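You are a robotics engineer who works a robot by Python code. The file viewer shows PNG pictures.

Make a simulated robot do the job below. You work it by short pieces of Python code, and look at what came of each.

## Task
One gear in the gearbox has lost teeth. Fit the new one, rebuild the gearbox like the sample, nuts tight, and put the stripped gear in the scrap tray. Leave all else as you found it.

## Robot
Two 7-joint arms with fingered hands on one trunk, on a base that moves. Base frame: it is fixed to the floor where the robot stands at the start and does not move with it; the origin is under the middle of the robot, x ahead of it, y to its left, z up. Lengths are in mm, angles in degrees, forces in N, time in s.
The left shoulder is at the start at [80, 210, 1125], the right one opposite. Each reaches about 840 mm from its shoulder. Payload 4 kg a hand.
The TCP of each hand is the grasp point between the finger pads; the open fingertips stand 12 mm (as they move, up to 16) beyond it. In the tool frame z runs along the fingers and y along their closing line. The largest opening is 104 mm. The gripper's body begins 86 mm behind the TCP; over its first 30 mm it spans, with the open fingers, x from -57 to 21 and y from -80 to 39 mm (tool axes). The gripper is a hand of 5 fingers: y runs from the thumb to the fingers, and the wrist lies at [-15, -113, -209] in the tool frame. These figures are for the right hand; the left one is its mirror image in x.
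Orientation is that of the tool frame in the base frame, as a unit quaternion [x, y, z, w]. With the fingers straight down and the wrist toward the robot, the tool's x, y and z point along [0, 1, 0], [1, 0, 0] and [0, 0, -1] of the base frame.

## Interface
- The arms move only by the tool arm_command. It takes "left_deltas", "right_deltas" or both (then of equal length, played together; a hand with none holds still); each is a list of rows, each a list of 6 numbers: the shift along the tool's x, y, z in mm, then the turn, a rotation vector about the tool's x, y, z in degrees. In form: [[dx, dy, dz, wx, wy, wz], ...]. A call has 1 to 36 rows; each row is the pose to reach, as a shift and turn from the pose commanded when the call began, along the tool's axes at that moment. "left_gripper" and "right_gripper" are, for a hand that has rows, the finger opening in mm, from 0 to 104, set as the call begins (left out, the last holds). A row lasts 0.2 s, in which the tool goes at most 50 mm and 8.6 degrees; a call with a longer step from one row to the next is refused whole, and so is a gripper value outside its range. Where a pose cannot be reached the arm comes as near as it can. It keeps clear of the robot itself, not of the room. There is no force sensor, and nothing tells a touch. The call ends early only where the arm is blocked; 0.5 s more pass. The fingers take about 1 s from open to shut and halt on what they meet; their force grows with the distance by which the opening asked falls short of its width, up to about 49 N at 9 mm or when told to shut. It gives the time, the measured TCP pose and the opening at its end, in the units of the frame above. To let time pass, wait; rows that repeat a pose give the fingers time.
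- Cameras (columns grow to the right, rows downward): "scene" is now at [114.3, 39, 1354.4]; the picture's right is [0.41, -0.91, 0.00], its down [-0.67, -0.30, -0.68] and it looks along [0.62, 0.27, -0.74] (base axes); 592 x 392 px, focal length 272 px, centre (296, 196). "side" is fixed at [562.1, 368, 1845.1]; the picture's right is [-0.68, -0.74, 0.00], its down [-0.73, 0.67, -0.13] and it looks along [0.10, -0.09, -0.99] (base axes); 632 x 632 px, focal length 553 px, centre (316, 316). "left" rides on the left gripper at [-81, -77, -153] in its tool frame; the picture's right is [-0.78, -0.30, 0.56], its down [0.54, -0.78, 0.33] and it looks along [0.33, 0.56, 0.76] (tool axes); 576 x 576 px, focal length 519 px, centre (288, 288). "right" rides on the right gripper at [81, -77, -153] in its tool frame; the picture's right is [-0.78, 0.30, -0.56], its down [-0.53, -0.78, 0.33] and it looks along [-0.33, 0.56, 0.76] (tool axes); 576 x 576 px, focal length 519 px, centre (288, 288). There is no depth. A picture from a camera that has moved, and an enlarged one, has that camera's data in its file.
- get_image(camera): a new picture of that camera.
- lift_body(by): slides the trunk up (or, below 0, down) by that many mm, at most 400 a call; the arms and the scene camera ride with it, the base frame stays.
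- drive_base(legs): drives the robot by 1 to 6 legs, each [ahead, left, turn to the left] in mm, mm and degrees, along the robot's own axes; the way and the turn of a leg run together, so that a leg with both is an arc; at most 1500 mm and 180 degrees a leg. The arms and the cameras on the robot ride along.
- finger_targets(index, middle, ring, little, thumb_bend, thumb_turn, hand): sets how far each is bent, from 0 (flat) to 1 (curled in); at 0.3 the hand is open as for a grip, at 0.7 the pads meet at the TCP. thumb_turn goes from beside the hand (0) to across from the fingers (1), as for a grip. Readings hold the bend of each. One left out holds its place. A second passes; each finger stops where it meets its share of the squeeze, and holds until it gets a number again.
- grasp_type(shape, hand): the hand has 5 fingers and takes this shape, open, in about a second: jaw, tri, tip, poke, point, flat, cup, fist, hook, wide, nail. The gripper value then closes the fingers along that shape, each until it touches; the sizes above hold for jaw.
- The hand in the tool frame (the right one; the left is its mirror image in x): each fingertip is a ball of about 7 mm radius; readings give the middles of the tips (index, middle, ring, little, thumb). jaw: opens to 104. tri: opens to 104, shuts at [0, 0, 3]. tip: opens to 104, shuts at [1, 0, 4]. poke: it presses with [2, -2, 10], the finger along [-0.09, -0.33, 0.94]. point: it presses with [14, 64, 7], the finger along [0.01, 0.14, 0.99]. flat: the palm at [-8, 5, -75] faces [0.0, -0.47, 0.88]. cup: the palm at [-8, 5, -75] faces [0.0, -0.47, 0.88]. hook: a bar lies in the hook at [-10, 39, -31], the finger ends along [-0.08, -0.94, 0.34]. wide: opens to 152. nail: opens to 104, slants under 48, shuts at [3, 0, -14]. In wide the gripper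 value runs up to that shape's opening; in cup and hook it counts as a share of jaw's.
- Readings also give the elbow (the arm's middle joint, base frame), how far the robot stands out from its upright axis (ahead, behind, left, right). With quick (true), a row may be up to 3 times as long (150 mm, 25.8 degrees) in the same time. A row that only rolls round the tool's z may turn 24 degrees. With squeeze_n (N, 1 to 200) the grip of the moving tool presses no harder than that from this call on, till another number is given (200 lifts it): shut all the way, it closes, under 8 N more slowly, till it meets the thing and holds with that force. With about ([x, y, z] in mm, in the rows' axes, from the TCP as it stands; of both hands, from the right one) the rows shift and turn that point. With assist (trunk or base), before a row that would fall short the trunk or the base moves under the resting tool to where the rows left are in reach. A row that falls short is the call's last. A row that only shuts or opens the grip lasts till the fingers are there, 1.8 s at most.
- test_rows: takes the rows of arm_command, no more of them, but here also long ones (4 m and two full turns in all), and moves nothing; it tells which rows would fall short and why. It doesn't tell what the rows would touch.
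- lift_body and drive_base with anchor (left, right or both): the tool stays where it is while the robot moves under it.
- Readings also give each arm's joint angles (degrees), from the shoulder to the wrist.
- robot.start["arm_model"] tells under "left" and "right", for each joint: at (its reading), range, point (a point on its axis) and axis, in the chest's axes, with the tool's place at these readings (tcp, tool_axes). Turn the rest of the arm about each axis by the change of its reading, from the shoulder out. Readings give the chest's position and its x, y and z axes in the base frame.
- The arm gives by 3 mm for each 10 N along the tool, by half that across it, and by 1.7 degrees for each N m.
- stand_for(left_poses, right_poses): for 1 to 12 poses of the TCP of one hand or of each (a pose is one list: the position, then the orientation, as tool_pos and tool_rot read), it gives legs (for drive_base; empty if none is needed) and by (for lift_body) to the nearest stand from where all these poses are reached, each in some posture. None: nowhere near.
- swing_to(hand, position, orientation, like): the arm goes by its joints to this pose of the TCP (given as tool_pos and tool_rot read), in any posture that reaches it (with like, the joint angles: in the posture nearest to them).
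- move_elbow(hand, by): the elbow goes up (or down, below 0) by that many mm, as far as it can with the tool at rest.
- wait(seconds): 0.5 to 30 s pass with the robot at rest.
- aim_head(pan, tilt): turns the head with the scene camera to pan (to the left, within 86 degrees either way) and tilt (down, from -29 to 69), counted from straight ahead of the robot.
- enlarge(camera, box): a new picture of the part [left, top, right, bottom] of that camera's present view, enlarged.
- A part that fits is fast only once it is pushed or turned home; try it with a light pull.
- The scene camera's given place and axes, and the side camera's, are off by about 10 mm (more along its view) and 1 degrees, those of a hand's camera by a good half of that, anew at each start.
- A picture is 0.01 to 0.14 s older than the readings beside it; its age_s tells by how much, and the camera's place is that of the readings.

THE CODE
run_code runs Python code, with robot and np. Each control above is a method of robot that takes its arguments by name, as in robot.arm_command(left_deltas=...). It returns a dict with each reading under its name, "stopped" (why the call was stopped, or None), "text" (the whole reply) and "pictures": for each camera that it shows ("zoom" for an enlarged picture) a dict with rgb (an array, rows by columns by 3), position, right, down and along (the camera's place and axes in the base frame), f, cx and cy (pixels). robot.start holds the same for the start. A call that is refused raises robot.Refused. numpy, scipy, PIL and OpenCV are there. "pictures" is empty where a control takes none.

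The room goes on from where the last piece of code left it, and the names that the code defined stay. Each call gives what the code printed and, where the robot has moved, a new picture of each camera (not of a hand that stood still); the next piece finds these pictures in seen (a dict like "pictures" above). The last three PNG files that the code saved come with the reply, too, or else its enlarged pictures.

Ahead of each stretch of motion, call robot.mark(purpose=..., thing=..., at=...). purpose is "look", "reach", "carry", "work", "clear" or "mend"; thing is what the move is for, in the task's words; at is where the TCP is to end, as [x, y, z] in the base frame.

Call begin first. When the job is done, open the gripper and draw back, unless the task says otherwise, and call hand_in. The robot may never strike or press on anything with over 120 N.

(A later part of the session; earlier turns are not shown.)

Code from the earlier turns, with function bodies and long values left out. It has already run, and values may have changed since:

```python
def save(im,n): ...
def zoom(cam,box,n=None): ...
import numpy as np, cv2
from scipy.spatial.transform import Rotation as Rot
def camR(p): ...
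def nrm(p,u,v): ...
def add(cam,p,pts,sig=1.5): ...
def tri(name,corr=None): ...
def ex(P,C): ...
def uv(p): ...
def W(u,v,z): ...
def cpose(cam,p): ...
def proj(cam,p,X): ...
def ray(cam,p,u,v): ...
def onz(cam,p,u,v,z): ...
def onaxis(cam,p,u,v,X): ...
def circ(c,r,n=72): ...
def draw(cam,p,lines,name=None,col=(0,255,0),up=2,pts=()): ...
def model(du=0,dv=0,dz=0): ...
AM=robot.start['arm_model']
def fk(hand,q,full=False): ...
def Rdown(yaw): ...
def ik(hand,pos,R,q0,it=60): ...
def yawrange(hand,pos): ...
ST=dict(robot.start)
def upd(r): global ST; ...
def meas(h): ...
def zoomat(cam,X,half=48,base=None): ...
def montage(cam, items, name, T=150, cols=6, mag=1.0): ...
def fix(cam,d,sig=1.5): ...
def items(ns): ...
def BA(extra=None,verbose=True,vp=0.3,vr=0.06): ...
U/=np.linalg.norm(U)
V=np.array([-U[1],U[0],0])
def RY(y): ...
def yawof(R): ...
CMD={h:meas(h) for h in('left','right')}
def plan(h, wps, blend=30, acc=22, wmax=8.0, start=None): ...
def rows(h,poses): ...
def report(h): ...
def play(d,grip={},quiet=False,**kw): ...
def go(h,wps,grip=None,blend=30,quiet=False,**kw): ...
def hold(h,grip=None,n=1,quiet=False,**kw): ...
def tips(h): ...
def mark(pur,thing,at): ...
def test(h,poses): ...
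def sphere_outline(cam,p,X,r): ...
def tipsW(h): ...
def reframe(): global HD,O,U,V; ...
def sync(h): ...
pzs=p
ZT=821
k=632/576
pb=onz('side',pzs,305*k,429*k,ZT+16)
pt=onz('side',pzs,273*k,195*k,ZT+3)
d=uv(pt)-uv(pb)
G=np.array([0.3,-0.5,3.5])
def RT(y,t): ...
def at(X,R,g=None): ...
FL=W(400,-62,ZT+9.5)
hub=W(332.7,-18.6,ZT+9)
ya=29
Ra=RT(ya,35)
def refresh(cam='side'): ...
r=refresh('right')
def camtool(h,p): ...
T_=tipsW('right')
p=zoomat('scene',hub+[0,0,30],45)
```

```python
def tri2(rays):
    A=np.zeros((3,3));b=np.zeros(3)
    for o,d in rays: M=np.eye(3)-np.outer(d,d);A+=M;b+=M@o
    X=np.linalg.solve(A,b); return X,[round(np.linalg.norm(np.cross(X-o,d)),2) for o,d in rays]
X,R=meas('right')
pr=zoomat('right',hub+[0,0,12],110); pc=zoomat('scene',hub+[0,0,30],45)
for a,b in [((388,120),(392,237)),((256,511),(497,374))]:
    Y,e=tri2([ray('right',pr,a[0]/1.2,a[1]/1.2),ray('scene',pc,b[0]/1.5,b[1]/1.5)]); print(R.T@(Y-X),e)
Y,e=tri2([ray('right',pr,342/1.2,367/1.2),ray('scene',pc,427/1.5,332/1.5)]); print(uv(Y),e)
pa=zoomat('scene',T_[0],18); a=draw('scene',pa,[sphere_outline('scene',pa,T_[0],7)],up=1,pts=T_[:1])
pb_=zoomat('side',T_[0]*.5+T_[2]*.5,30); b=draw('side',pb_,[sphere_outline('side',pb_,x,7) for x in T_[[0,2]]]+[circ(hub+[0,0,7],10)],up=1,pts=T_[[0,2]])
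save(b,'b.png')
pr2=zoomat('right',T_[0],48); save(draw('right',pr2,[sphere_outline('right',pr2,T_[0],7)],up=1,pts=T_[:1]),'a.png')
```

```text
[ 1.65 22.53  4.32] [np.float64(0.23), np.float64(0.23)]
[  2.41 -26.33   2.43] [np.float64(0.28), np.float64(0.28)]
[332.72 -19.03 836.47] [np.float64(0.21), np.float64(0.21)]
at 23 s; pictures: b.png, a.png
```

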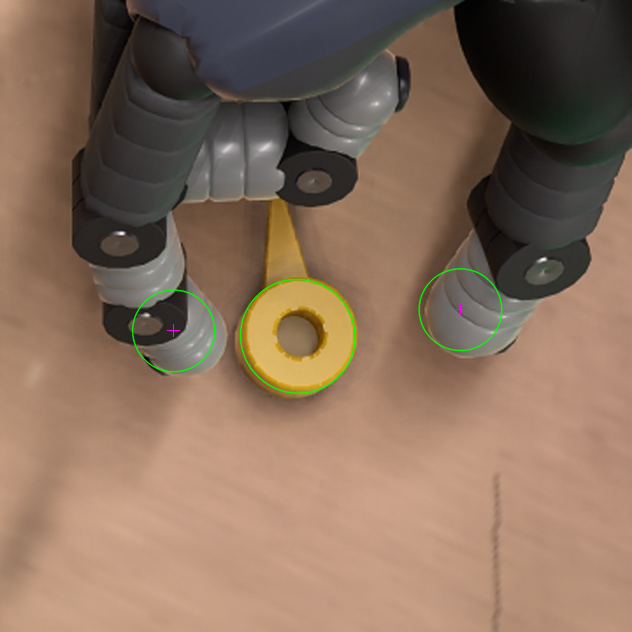

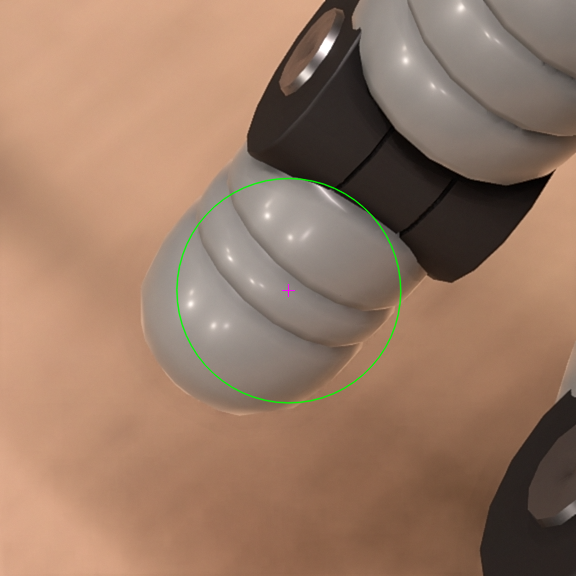

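```python
GG={'right':np.array([1.6,-1.5,3.5]),'left':np.array([-0.8,-1.0,3.5])}
fix('right',dict(nB=(-3,-2),nC=(-3,-4)),2)
hub=W(332.7,-18.9,ZT+9)
sync('right')
r=go('right',[(at(hub,Ra,GG['right']),Ra,14)],grip=31)
print(tips('right'))
def look3(h,X,lines=(),half=40,name='a.png',cams=None,gam=0.75,S=500,pts=()):
    ims=[]
    for cam in cams or [h,'scene','side']:
        p0=robot.get_image(camera=cam)['pictures'][cam]
        dist=np.linalg.norm(cpose(cam,p0)[0]-X); hp=int(np.clip(half*p0['f']/dist,8,190))
        if cam=='scene': hp=int(hp*1.5)
        p=zoomat(cam,X,hp,p0); q=dict(p); q['rgb']=(255*(p['rgb']/255.)**gam).astype(np.uint8)
        hh,ww=p['rgb'].shape[:2]; up=S/hh; im=draw(cam,q,lines,up=up,pts=pts); x0=0
        if im.shape[1]>S+2:
            c=proj(cam,p,X)[0][0]*up; x0=int(np.clip(c-S/2,0,im.shape[1]-S)); im=im[:,x0:x0+S]
        im=np.pad(im[:S,:S],((0,max(0,S-im.shape[0])),(0,max(0,S-im.shape[1])),(0,0)))
        VW[cam]=(p,up,x0,S*len(ims)); ims.append(im)
    save(np.hstack(ims),name)
VW={}
def vray(cam,x,y):
    p,up,x0,off=VW[cam]; return ray(cam,p,(x-off+x0)/up,y/up)
def vz(cam,x,y,z):
    o,d=vray(cam,x,y); return uv(o+d*(z-o[2])/d[2])
def vtri(**k):
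    X,e=tri2([vray(c,*xy) for c,xy in k.items()]); print('tri',uv(X),[float(a) for a in e]); return X
look3('right',hub,[circ(hub+[0,0,7],10)])
```

```text
right t 24.1 uvz [335.07 -16.42 833.3 ] yaw 29.4 err [ 0.19 -0.44  1.35] [-0.21 -0.09  0.36] w 30.8
[[  0.5  23.4   3.5]
 [ -9.4  -3.3 -47. ]
 [ -0.5 -24.    2.8]]
at 24 s; pictures: scene, right, side, a.png
```

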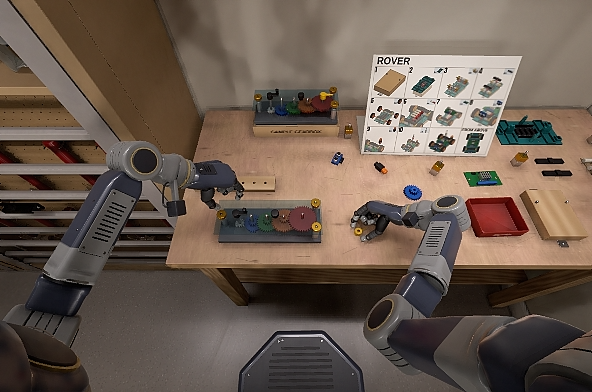

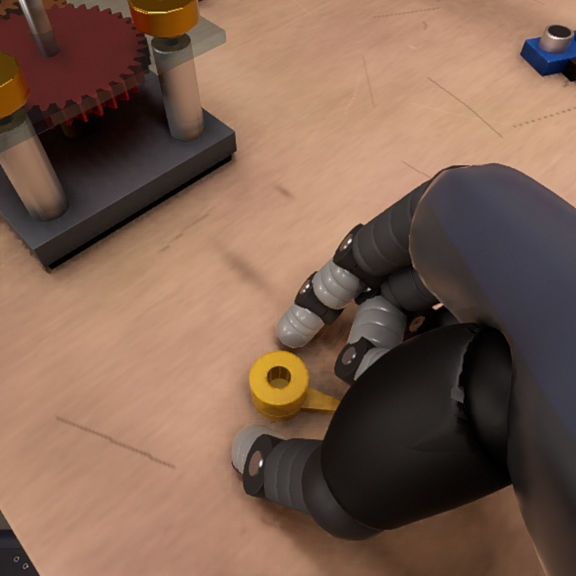

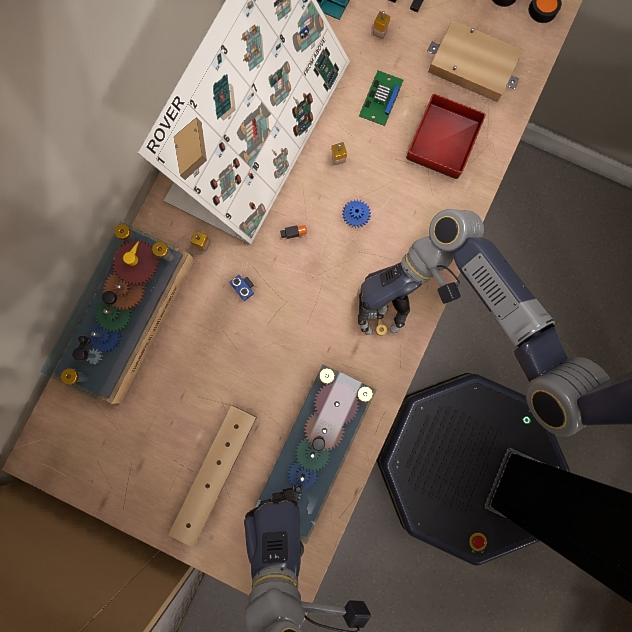

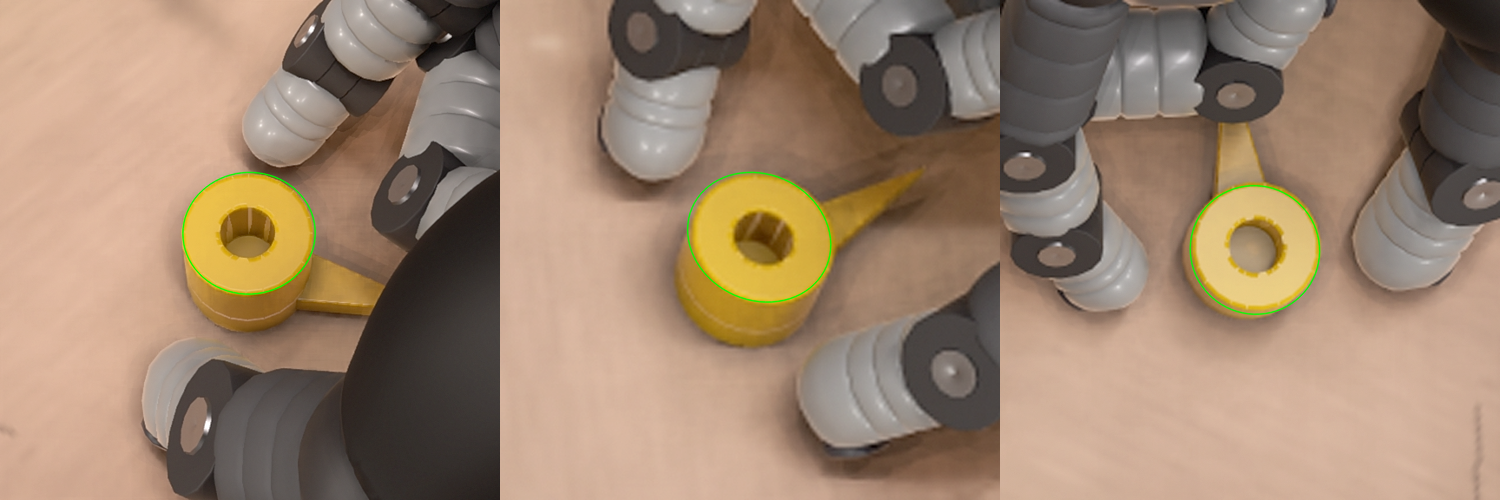

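```python
g=GG['right']
r=go('right',[(CMD['right'][0]-[0,0,1.2],Ra,4)],grip=0,squeeze_n=8)
r=hold('right',0)
print(tips('right'))
look3('right',hub,name='a.png',S=400)
FL=W(410,-55,ZT+10)
Rb=RT(40,-55)
if 15<ST['right_gripper_width']<22:
    mark('mend','fallen pointer',at(FL,Rb,g))
    r=go('right',[(at(hub+[0,0,25],Ra,g),Ra,15),(at(W(385,-45,ZT+45),RT(36,-25),g),RT(36,-25),25),(at(FL+[0,0,15],Rb,g),Rb,20)],blend=15)
    print(tips('right'),ST['right_joint angles'])
    look3('right',FL+[0,0,20],name='b.png')
```

```text
right t 24.8 uvz [334.32 -15.59 832.2 ] yaw 29.2 err [-0.55  0.39  1.45] [-0.16 -0.04  0.22] w 15.2
right t 25.5 uvz [334.01 -16.65 832.4 ] yaw 29.2 err [-0.86 -0.67  1.65] [-0.16 -0.04  0.22] w 14.6
[[  1.3  12.7   4.4]
 [ -8.7  -4.5 -49.8]
 [  0.7 -15.9   2.4]]
at 25 s; pictures: scene, right, side, a.png
```

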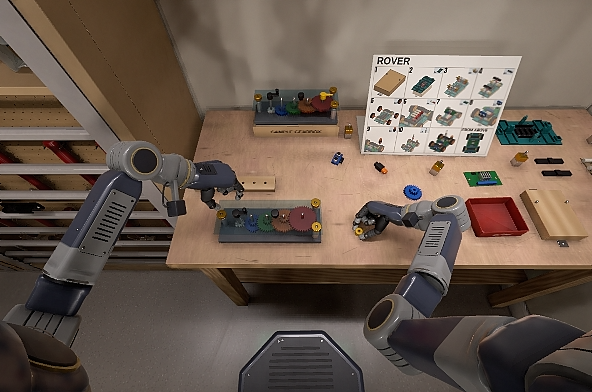

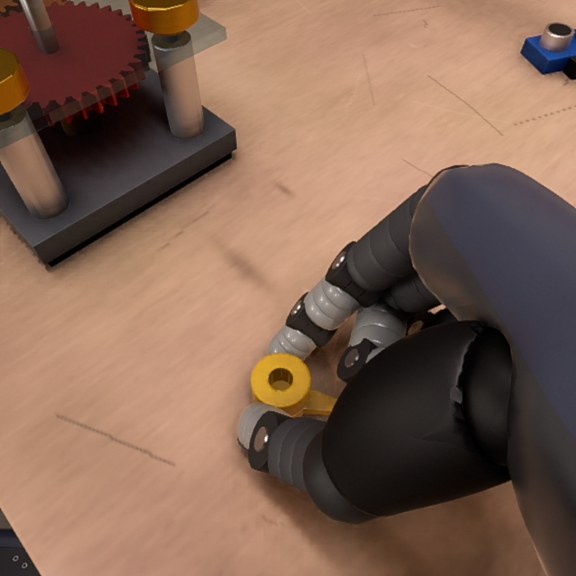

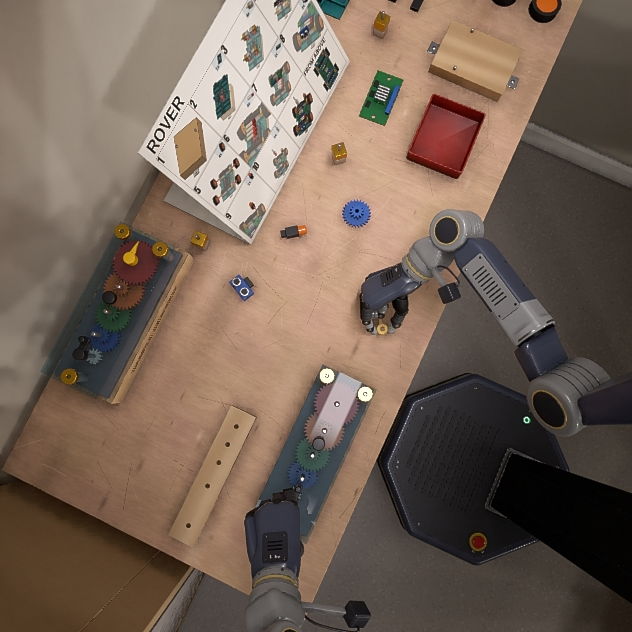

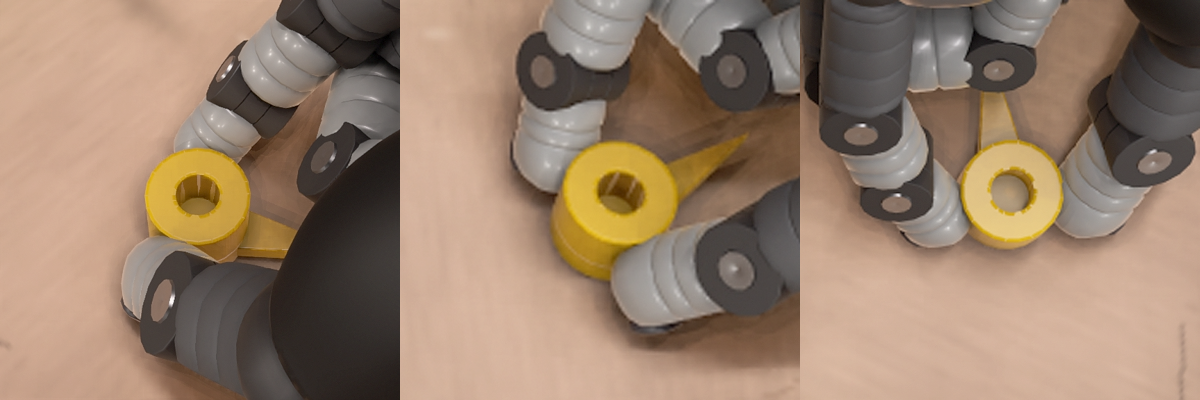

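```python
mark('mend','fallen pointer',at(FL,Rb,g))
r=go('right',[(at(hub+[0,0,25],Ra,g),Ra,15),(at(W(385,-45,ZT+45),RT(36,-25),g),RT(36,-25),25),(at(FL+[0,0,15],Rb,g),Rb,20)],blend=15)
print(tips('right'),ST['right_joint angles'])
look3('right',FL+[0,0,20],name='b.png')
```

```text
right t 28.9 uvz [407.85 -54.31 851.  ] yaw 40.3 err [0.31 0.79 1.68] [-0.22  0.09  0.29] w 14.3
[[  1.2  14.3   3.8]
 [ -9.   -3.4 -53.6]
 [  1.9 -16.    3.2]] [-23.8, -28.5, 6.1, 98.1, -64.9, -24.4, 11.5]
at 29 s; pictures: scene, right, side, b.png
```

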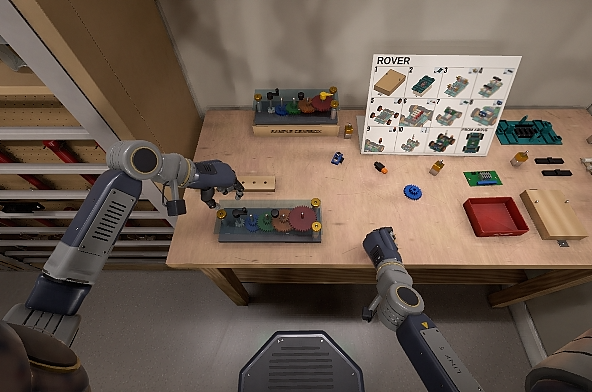

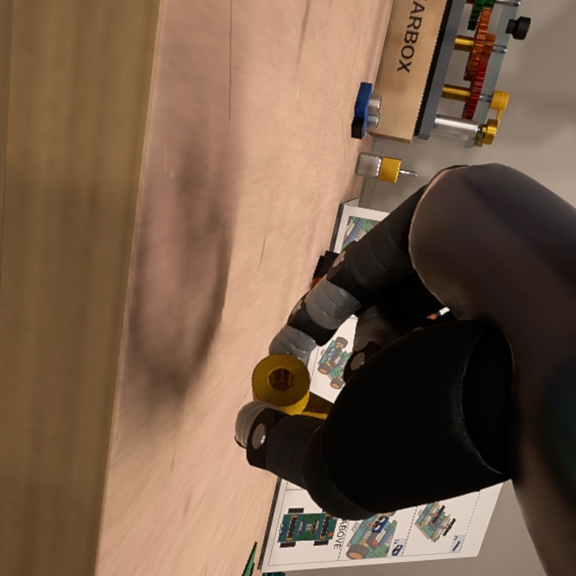

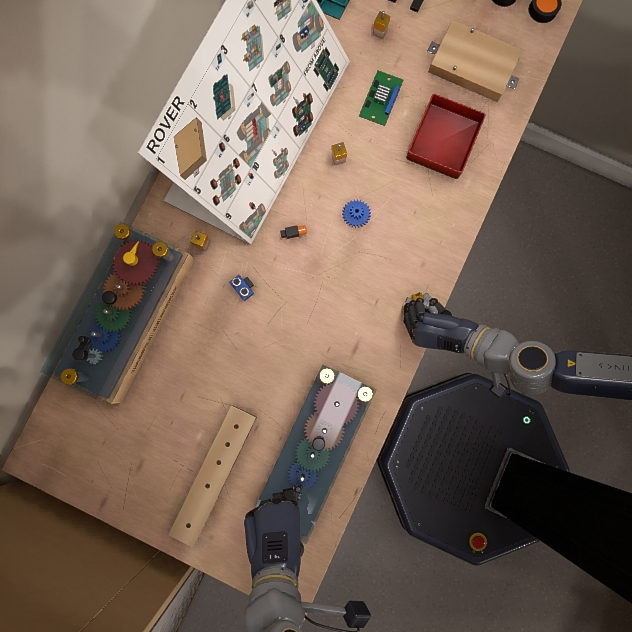

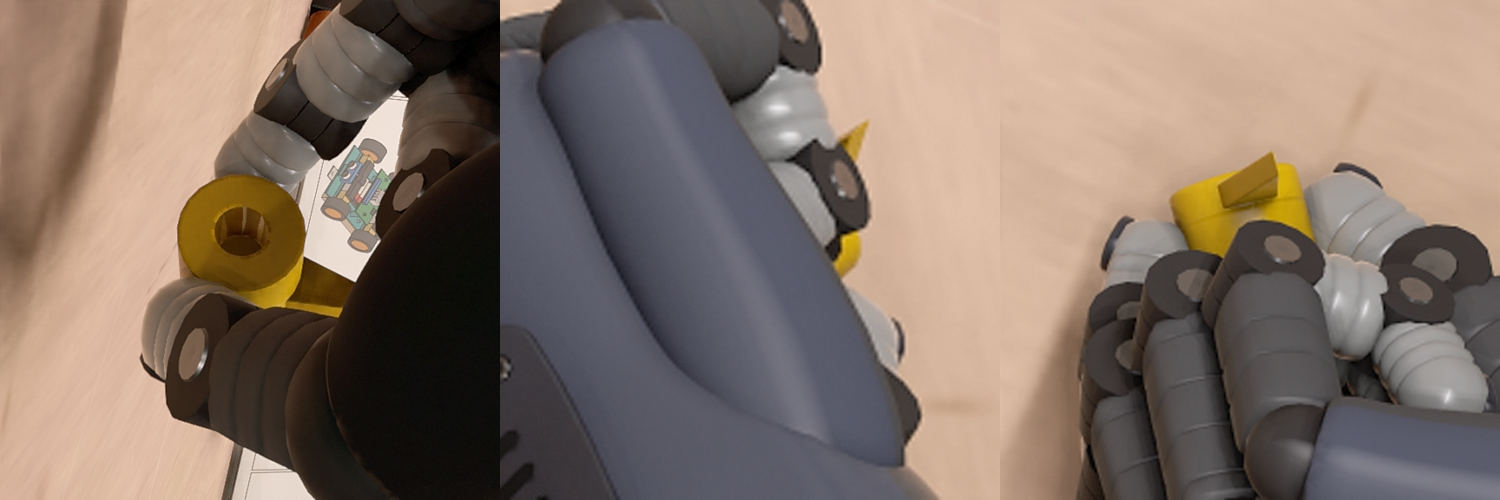

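```python
X,R=meas('right'); pc_=X+R@g
o,d=vray('right',241,232); n=RY(40)[:,0]; t=((pc_+7*n-o)@n)/(d@n); print('bore',uv(o+t*d),'pinch',uv(pc_))
o,d=vray('right',178,238); print('low edge',uv(o+t*d))
p=zoom('right',[400,0,560,160]); save(np.rot90((255*(p['rgb']/255.)**0.7).astype(np.uint8),1).copy(),'a.png')
for px in [(162,2),(100,574)]: print('edge',uv(onz('right',seen['right'],*px,ZT)))
```

```text
bore [405.3  -59.14 849.65] pinch [410.3  -54.21 847.68]
low edge [407.75 -61.98 840.8 ]
edge [ 309.77 -114.6   821.  ]
edge [ 448.05 -112.49  821.  ]
at 29 s; pictures: a.png
```

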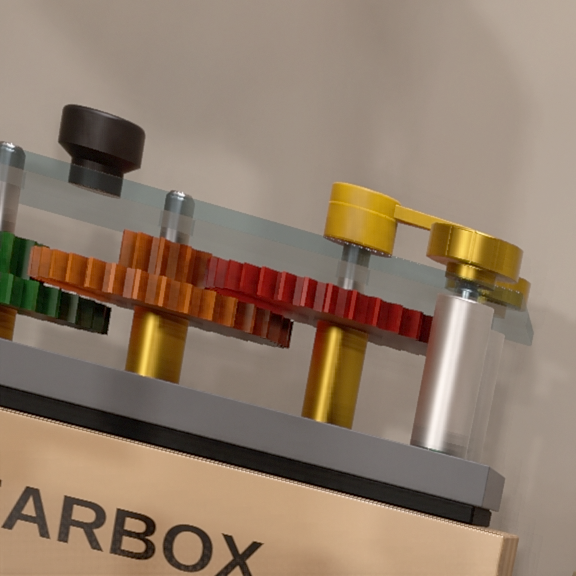

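```python
sync('right')
r=go('right',[(CMD['right'][0]-[0,0,18.3],CMD['right'][1],8)])
look3('right',FL,name='a.png',cams=['right','side'])
```

```text
right t 29.8 uvz [408.33 -54.72 833.1 ] yaw 40.3 err [ 0.49 -0.41  0.4 ] [0. 0. 0.] w 12.6
at 30 s; pictures: scene, right, side, a.png
```

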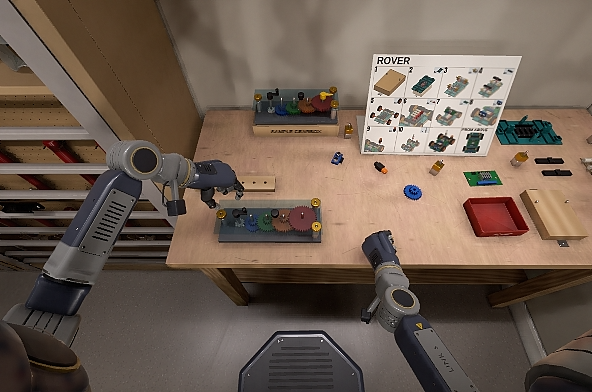

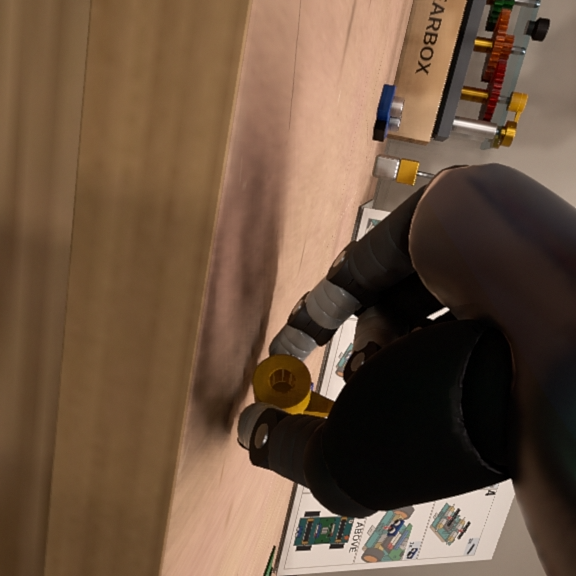

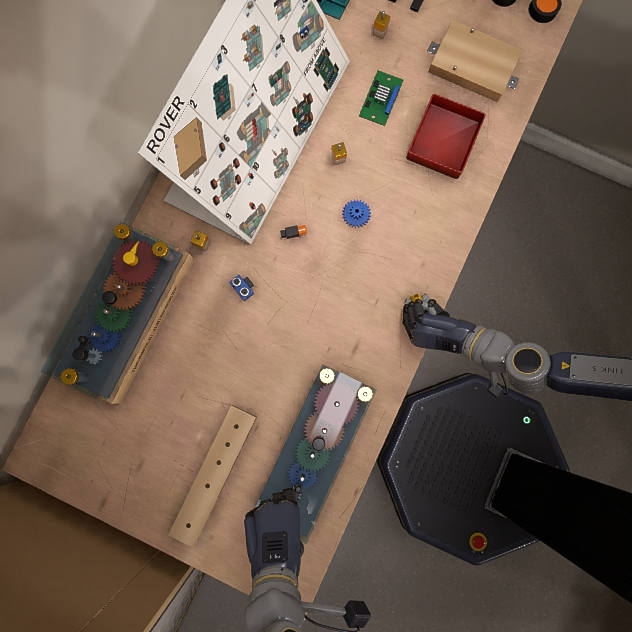

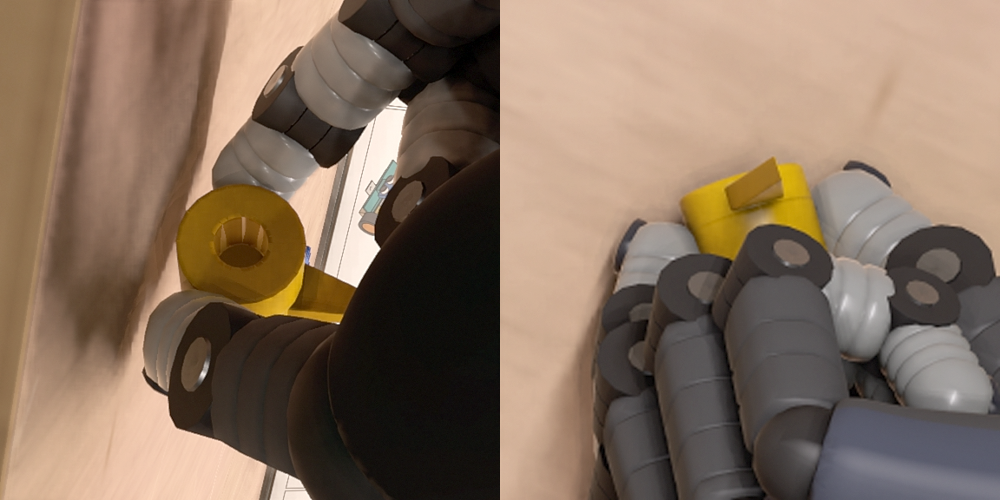

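```python
for z in (819,821,823): print(z,[uv(onz('right',seen['right'],*px,z)) for px in [(249,2),(163,574)]])
X,R=meas('right'); FLc=CMD['right'][0]+CMD['right'][1]@g
r=hold('right',22)
print(tips('right'))
look3('right',FL,name='a.png',cams=['right','side'])
```

```text
819 [array([ 308.86, -118.95,  819.  ]), array([ 439.86, -116.09,  819.  ])]
821 [array([ 310.12, -124.61,  821.  ]), array([ 433.52, -121.91,  821.  ])]
823 [array([ 311.38, -130.27,  823.  ]), array([ 427.18, -127.74,  823.  ])]
right t 31.1 uvz [408.39 -54.85 833.3 ] yaw 40.3 err [ 0.54 -0.54  0.6 ] [0. 0. 0.] w 21.0
[[  0.4  19.5   3.9]
 [ -8.7  -3.6 -47.9]
 [ -0.2 -19.9   2.4]]
at 31 s; pictures: scene, right, side, a.png
```

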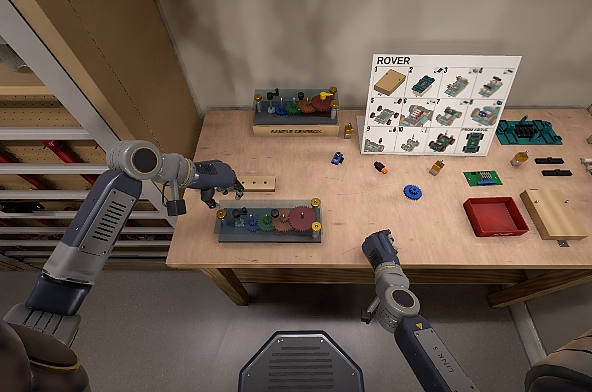

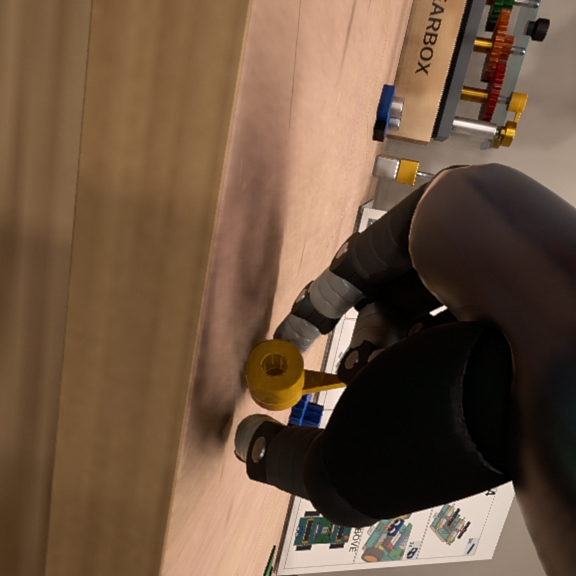

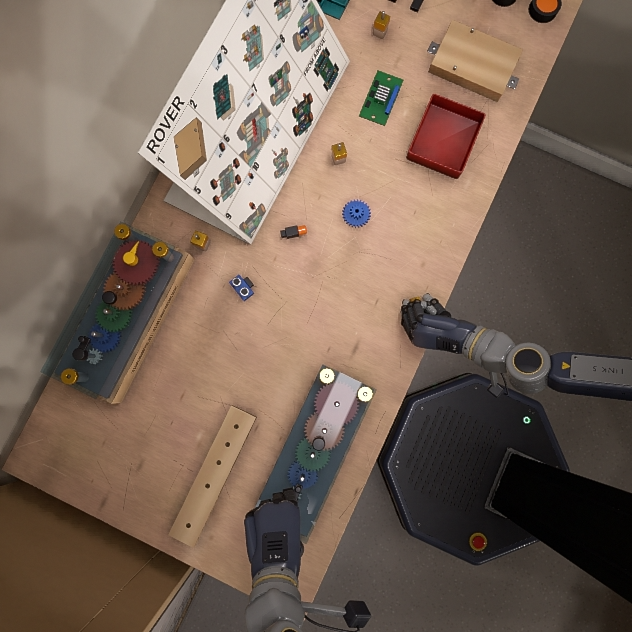

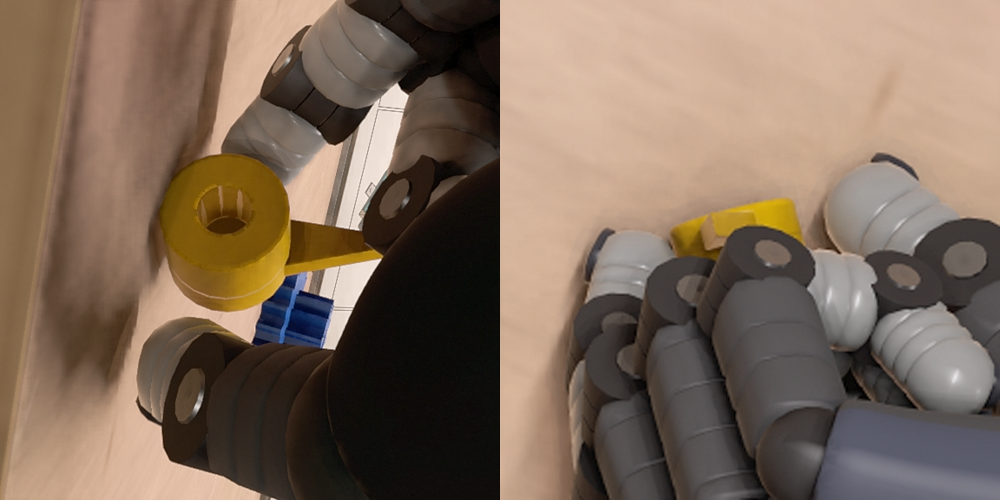

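```python
ZT=820
n=RY(40)[:,0]
def ease(N): 
    x=np.arange(1,N+1)/N; return 0.55*x+0.45*(0.5-0.5*np.cos(np.pi*x))
ps_=[]
for a in ease(14):
    R=RT(40.3,-55+90*a); ps_.append((at(FLc+n*2.6*min(1,a*3)+[0,0,0.3],R,g),R))
print(test('right',ps_)[:200])
mark('mend','fallen pointer',ps_[-1][0])
r=play({'right':ps_})
print(tips('right'),ST['right_joint angles'])
look3('right',FLc,name='a.png')
```

```text
every row is in reach
right fingertips at the last pose, as now bent (base frame): [[569.0, 138.0, 828.0], [592.0, 100.0, 866.0], [606.0, 88.0, 864.0], [617.0, 83.0, 862.0], [551.0, 104.0, 829.0]]
right t 34.4 uvz [410.  -54.3 832.9] yaw 40.3 err [ 0.13 -1.71  1.27] [-0.36  0.19 -0.05] w 22.4
[[  0.1  18.1   3.8]
 [ -7.9  -3.  -47.1]
 [ -0.2 -19.9   2.4]] [-105.1, -43.1, 85.4, 60.0, 102.6, -67.3, -53.7]
at 34 s; pictures: scene, right, side, a.png
```

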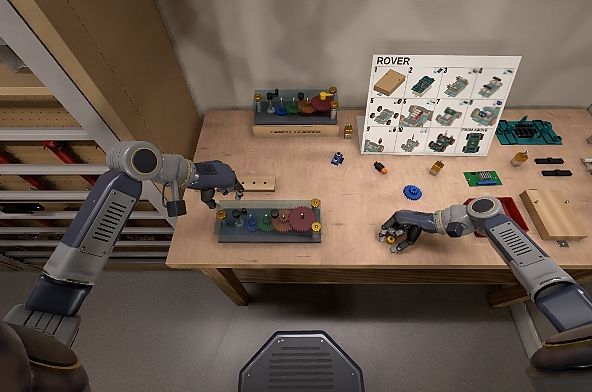

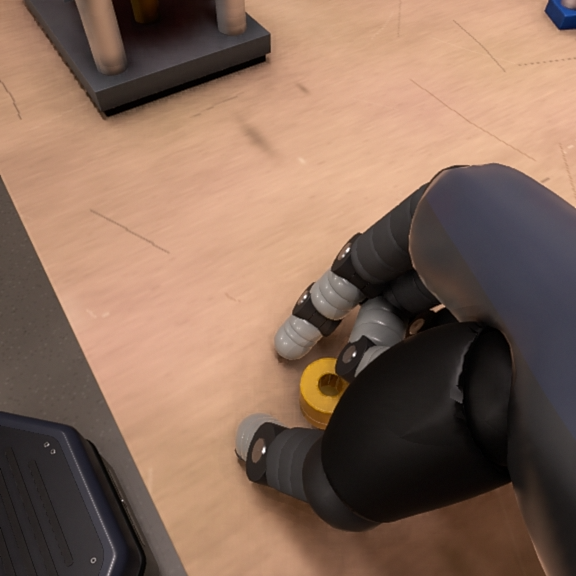

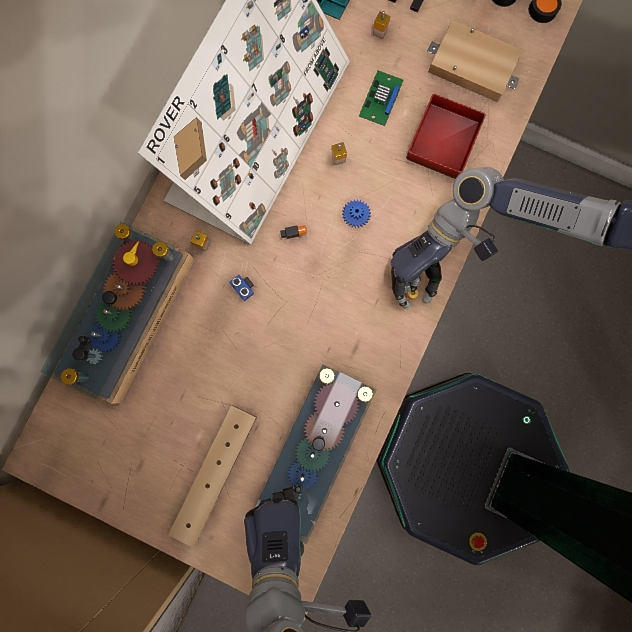

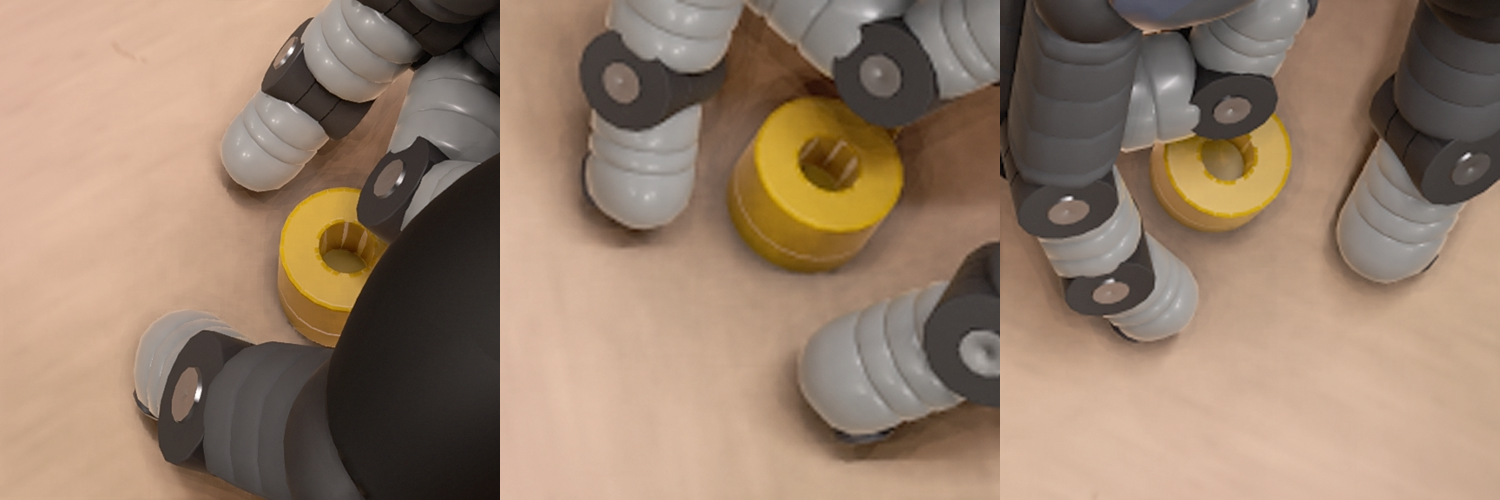

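```python
Xb=vtri(right=(345,247),scene=(828,164),side=(1228,158))
print(ST['right_bend'],ST['right_elbow'],uv(np.array(ST['right_elbow'])))
look3('right',Xb+[0,0,-10]+8*U+8*V,name='a.png',half=25,gam=0.55,cams=['scene','side'])
```

```text
tri [420.49 -43.76 836.94] [0.06, 0.23, 0.2]
[0.61, 0.93, 0.95, 0.96, 0.61, 1.0] [365.2, -147.9, 1107.1] [ 587.18 -335.33 1107.1 ]
at 34 s; pictures: a.png
```

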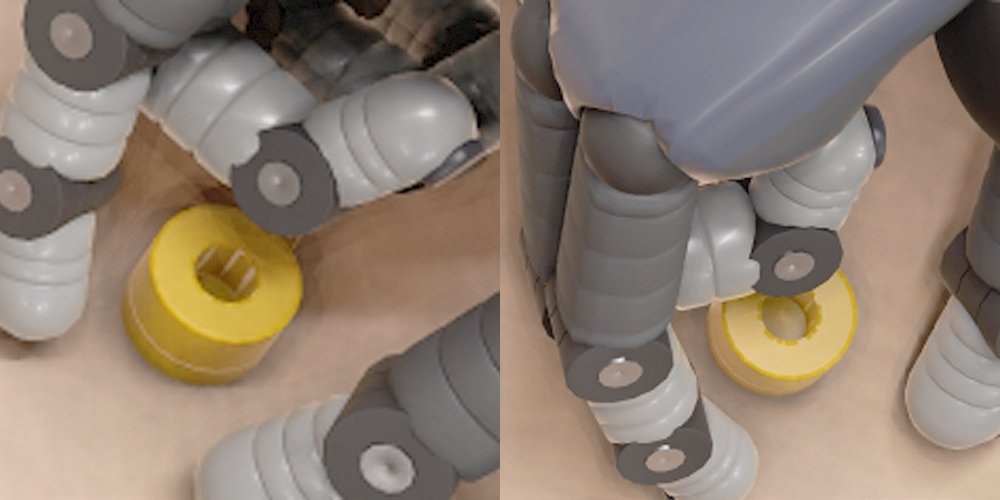

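```python
X,R=meas('right')
Y=vtri(scene=(279,183),side=(796,265)); print('DIP pin',R.T@(Y-X))
Y=vtri(scene=(12,190),side=(666,459)); print('index DIP pin',R.T@(Y-X))
Y=vtri(scene=(70,35),side=(619,372)); print('index PIP pin',R.T@(Y-X))
print(vz('scene',292,240,824))
save(np.zeros((8,8,3),np.uint8),'a.png')
```

```text
tri [422.78 -39.75 857.46] [0.1, 0.1]
DIP pin [ -1.39   2.79 -31.12]
tri [391.49 -35.32 845.18] [0.12, 0.12]
index DIP pin [ 8.67 26.41 -8.99]
tri [395.77 -22.6  866.55] [0.11, 0.11]
index PIP pin [ 11.68  33.3  -33.08]
[435.41 -33.3  824.  ]
at 34 s; pictures: a.png
```

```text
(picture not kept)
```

```python
hub=W(420.5,-43.8,830); Ra=RT(50,35)
sync('right')
mark('mend','fallen pointer',at(hub,Ra,g))
ps_=plan('right',[(at(hub+[0,0,0.5],Ra,g),Ra,7)])
print(test('right',ps_)[:100])
r=play({'right':ps_},{'right':30})
print(ST['right_joint angles'])
look3('right',hub,name='a.png')
```

```text
right hand would fall short: row 1, 2, 3 (row 1: joint 1 at its end (1 is at the shoulder); short by
right t 35.0 uvz [410.66 -52.63 831.8 ] yaw 41.4 err [-10.82 -12.33  -0.65] [-0.43 -0.08 -8.57] w 31.0
[-106.4, -42.0, 88.6, 58.9, 99.8, -69.4, -54.0]
at 35 s; pictures: scene, right, side, a.png
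```

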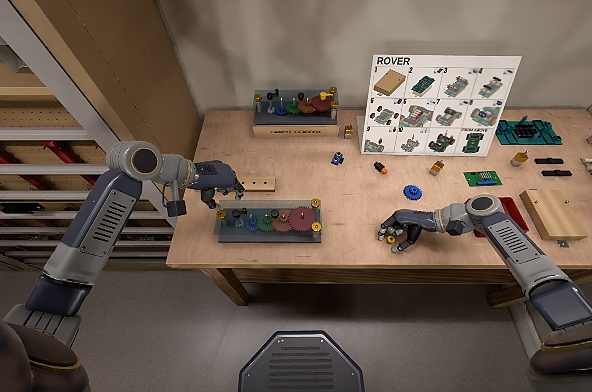

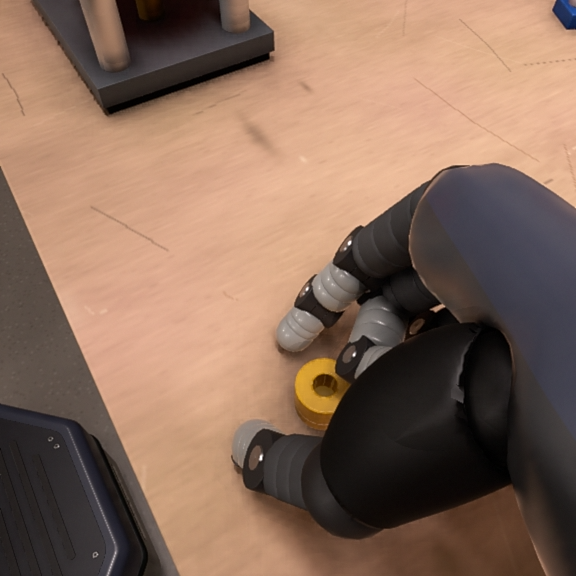

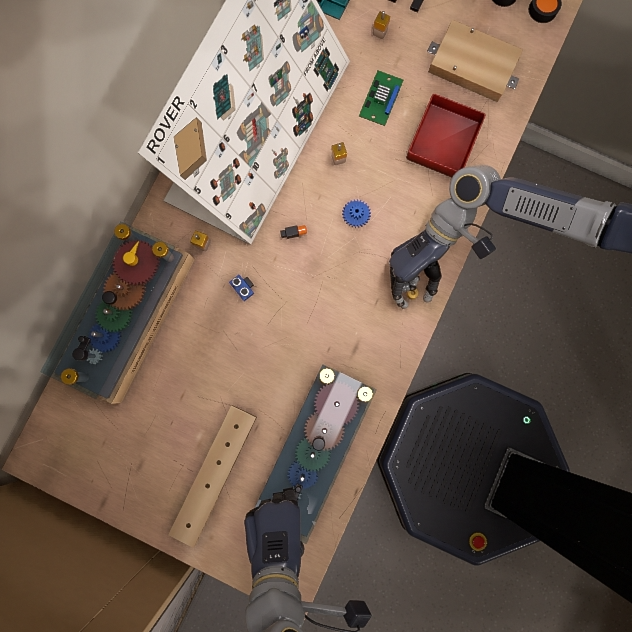

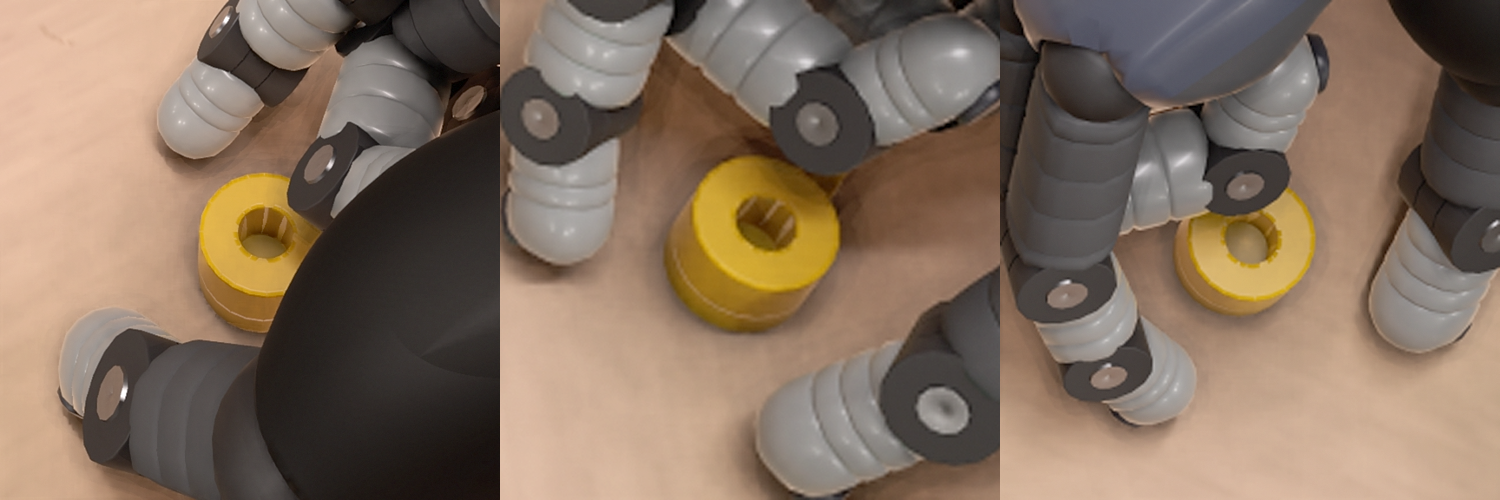

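```python
def chest(X,R):
    cp=np.array(ST['chest position']); CA=np.array(ST['chest axes']).T; return CA.T@(X-cp),CA.T@R
def family(h,X,R,q0=None,step=3,n=90):
    x,Rr=chest(X,R); m=AM[h]; lo,hi=np.array(m['range']).T; out=[]
    def corr(q):
        for k in range(8):
            p,Rc,pts,axs=fk(h,q,True); e=np.r_[(x-p)/300,Rot.from_matrix(Rr@Rc.T).as_rotvec()]
            J=np.vstack([np.cross(axs,p-pts).T/300,axs.T]); q=q+np.degrees(np.linalg.pinv(J)@e)
        return q,np.linalg.svd(J)[2][-1],pts
    q1,n1,_=corr(np.array(q0 if q0 is not None else ST[h+'_joint angles'],float))
    for sg in(-1,1):
        q=q1;nn=sg*n1;L=[]
        for i in range(n):
            q,n2,pts=corr(q+step*nn); nn=n2*np.sign(n2@nn)
            if (q<lo).any() or (q>hi).any(): break
            L.append((q,uv(np.array(ST['chest axes']).T@pts[3]+ST['chest position'])))
        out=L[::-1] if sg<0 else out+L
    return out
for q,e in family('right',*meas('right'))[::7]: print(np.round(q),np.round(e))
save(np.zeros((8,8,3),np.uint8),'a.png')
```

```text
[-107.  -39.   94.   59.   94.  -72.  -53.] [ 571. -334. 1090.]
at 35 s; pictures: a.png
```

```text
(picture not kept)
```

```python
def family(h,X,R,q0=None,step=3,n=90,slack=0):
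    x,Rr=chest(X,R); m=AM[h]; lo,hi=np.array(m['range']).T; out=[]
    def corr(q):
        for k in range(6):
            p,Rc,pts,axs=fk(h,q,True); e=np.r_[(x-p)/300,Rot.from_matrix(Rr@Rc.T).as_rotvec()]
            J=np.vstack([np.cross(axs,p-pts).T/300,axs.T]); q=q+np.degrees(np.linalg.pinv(J)@e)
        return q,np.linalg.svd(J)[2][-1],pts
    q1,n1,_=corr(np.array(q0 if q0 is not None else ST[h+'_joint angles'],float))
    for sg in(-1,1):
        q=q1;nn=sg*n1;L=[]
        for i in range(n):
            q,n2,pts=corr(q+step*nn); nn=n2*np.sign(n2@nn)
            if (q<lo-slack).any() or (q>hi+slack).any(): break
            L.append((q,uv(np.array(ST['chest axes']).T@pts[3]+ST['chest position'])))
        out=L[::-1] if sg<0 else out+L
    return out
for q,e in family('right',*meas('right'),slack=15)[::8]: print(np.round(q),np.round(e))
save(np.zeros((8,8,3),np.uint8),'a.png')
```

```text
[-121.  -23.  137.   59.   64.  -89.  -57.] [ 483. -328. 1043.]
[-113.  -28.  119.   59.   74.  -83.  -54.] [ 515. -335. 1055.]
[-108.  -35.  102.   59.   87.  -76.  -53.] [ 552. -337. 1076.]
[-107.  -44.   85.   59.  104.  -67.  -54.] [ 592. -327. 1110.]
[-109.  -52.   72.   59.  120.  -60.  -58.] [ 619. -307. 1145.]
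[-113.  -59.   60.   59.  137.  -53.  -63.] [ 634. -281. 1179.]
[-118.  -65.   49.   59.  155.  -49.  -71.] [ 637. -252. 1211.]
at 35 s; pictures: a.png
```

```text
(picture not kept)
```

```python
sync('right')
def ok(h,poses):
    t=test(h,poses); return t.split('\n')[0][:160]
for y,t in [(50,28),(50,22),(45,25),(40,30),(35,35),(55,15)]:
    R=RT(y,t); print(y,t,ok('right',plan('right',[(at(hub+[0,0,0.5],R,g),R,7)])))
def swing(c,y,t0,t1,N=14,bump=0):
    out=[]
    for a in ease(N):
        t=t0+(t1-t0)*a; R=RT(y,t); out.append((at(c+[0,0,bump*np.clip(min((t+50)/25,(38-t)/14),0,1)],R,g),R))
    return out
for (u,v,y) in [(380,-55,35),(340,-60,40),(360,-60,25),(330,-65,55)]:
    R0=RT(50,25); c=W(u,v,830); R1=RT(y,-60)
    seq=[(at(hub,R0,g),R0),(at(c+[0,0,30],RT(y,-20),g),RT(y,-20)),(at(c,R1,g),R1)]+swing(c,y,-60,30)+swing(c,y,30,-60)
    print(u,v,y,ok('right',seq))
save(np.zeros((8,8,3),np.uint8),'a.png')
```

```text
50 28 right hand would fall short: row 1, 2, 3 (row 1: joint 1 at its end (1 is at the shoulder); short by 5.0 mm and 3.0 degrees; another posture of the arm reaches 
50 22 every row is in reach
45 25 every row is in reach
40 30 every row is in reach
35 35 every row is in reach
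55 15 every row is in reach
380 -55 35 right hand would fall short: row 1 (row 1: joint 1 at its end (1 is at the shoulder); short by 15.0 mm and 12.0 degrees; another posture of the arm reaches the 
340 -60 40 right hand would fall short: row 1 (row 1: joint 1 at its end (1 is at the shoulder); short by 15.0 mm and 12.0 degrees; another posture of the arm reaches the 
360 -60 25 right hand would fall short: row 1 (row 1: joint 1 at its end (1 is at the shoulder); short by 15.0 mm and 12.0 degrees; another posture of the arm reaches the 
330 -65 55 right hand would fall short: row 1, 16, 17, 18 (row 1: joint 1 at its end (1 is at the shoulder); short by 15.0 mm and 12.0 degrees; another posture of the arm
at 35 s; pictures: scene, side, a.png
```

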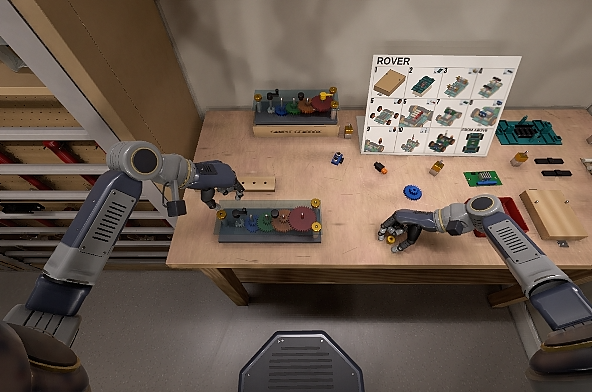

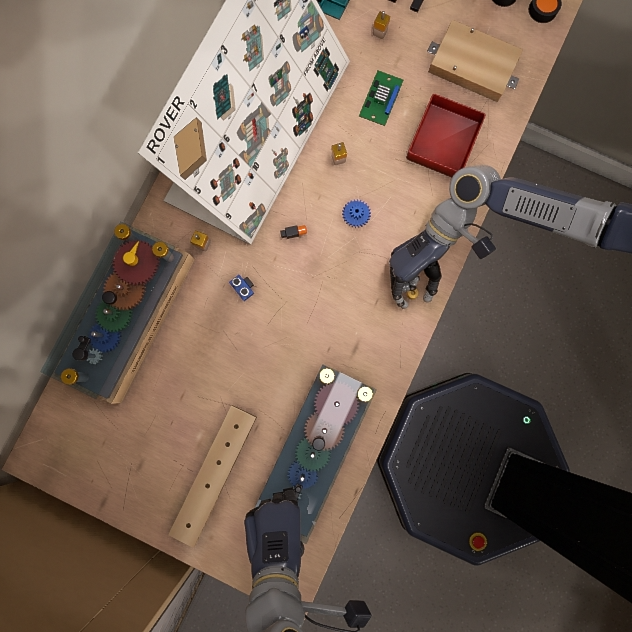

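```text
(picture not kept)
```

```python
Ra=RT(47,25)
ps_=plan('right',[(at(hub+[0,0,0.3],Ra,g),Ra,7)]); t=ok('right',ps_); print(t)
if 'every' in t:
    mark('mend','fallen pointer',ps_[-1][0])
    r=play({'right':ps_})
    print(ST['right_joint angles'],uv(meas('right')[0]+meas('right')[1]@g))
    look3('right',hub,name='a.png')
```

```text
every row is in reach
right t 36.1 uvz [421.83 -40.37 833.4 ] yaw 47.2 err [0.43 0.27 0.6 ] [ 0.33 -0.07  0.23] w 27.3
[-105.9, -43.8, 87.1, 63.7, 94.8, -65.8, -57.8] [420.94 -43.52 830.88]
at 36 s; pictures: scene, right, side, a.png
```

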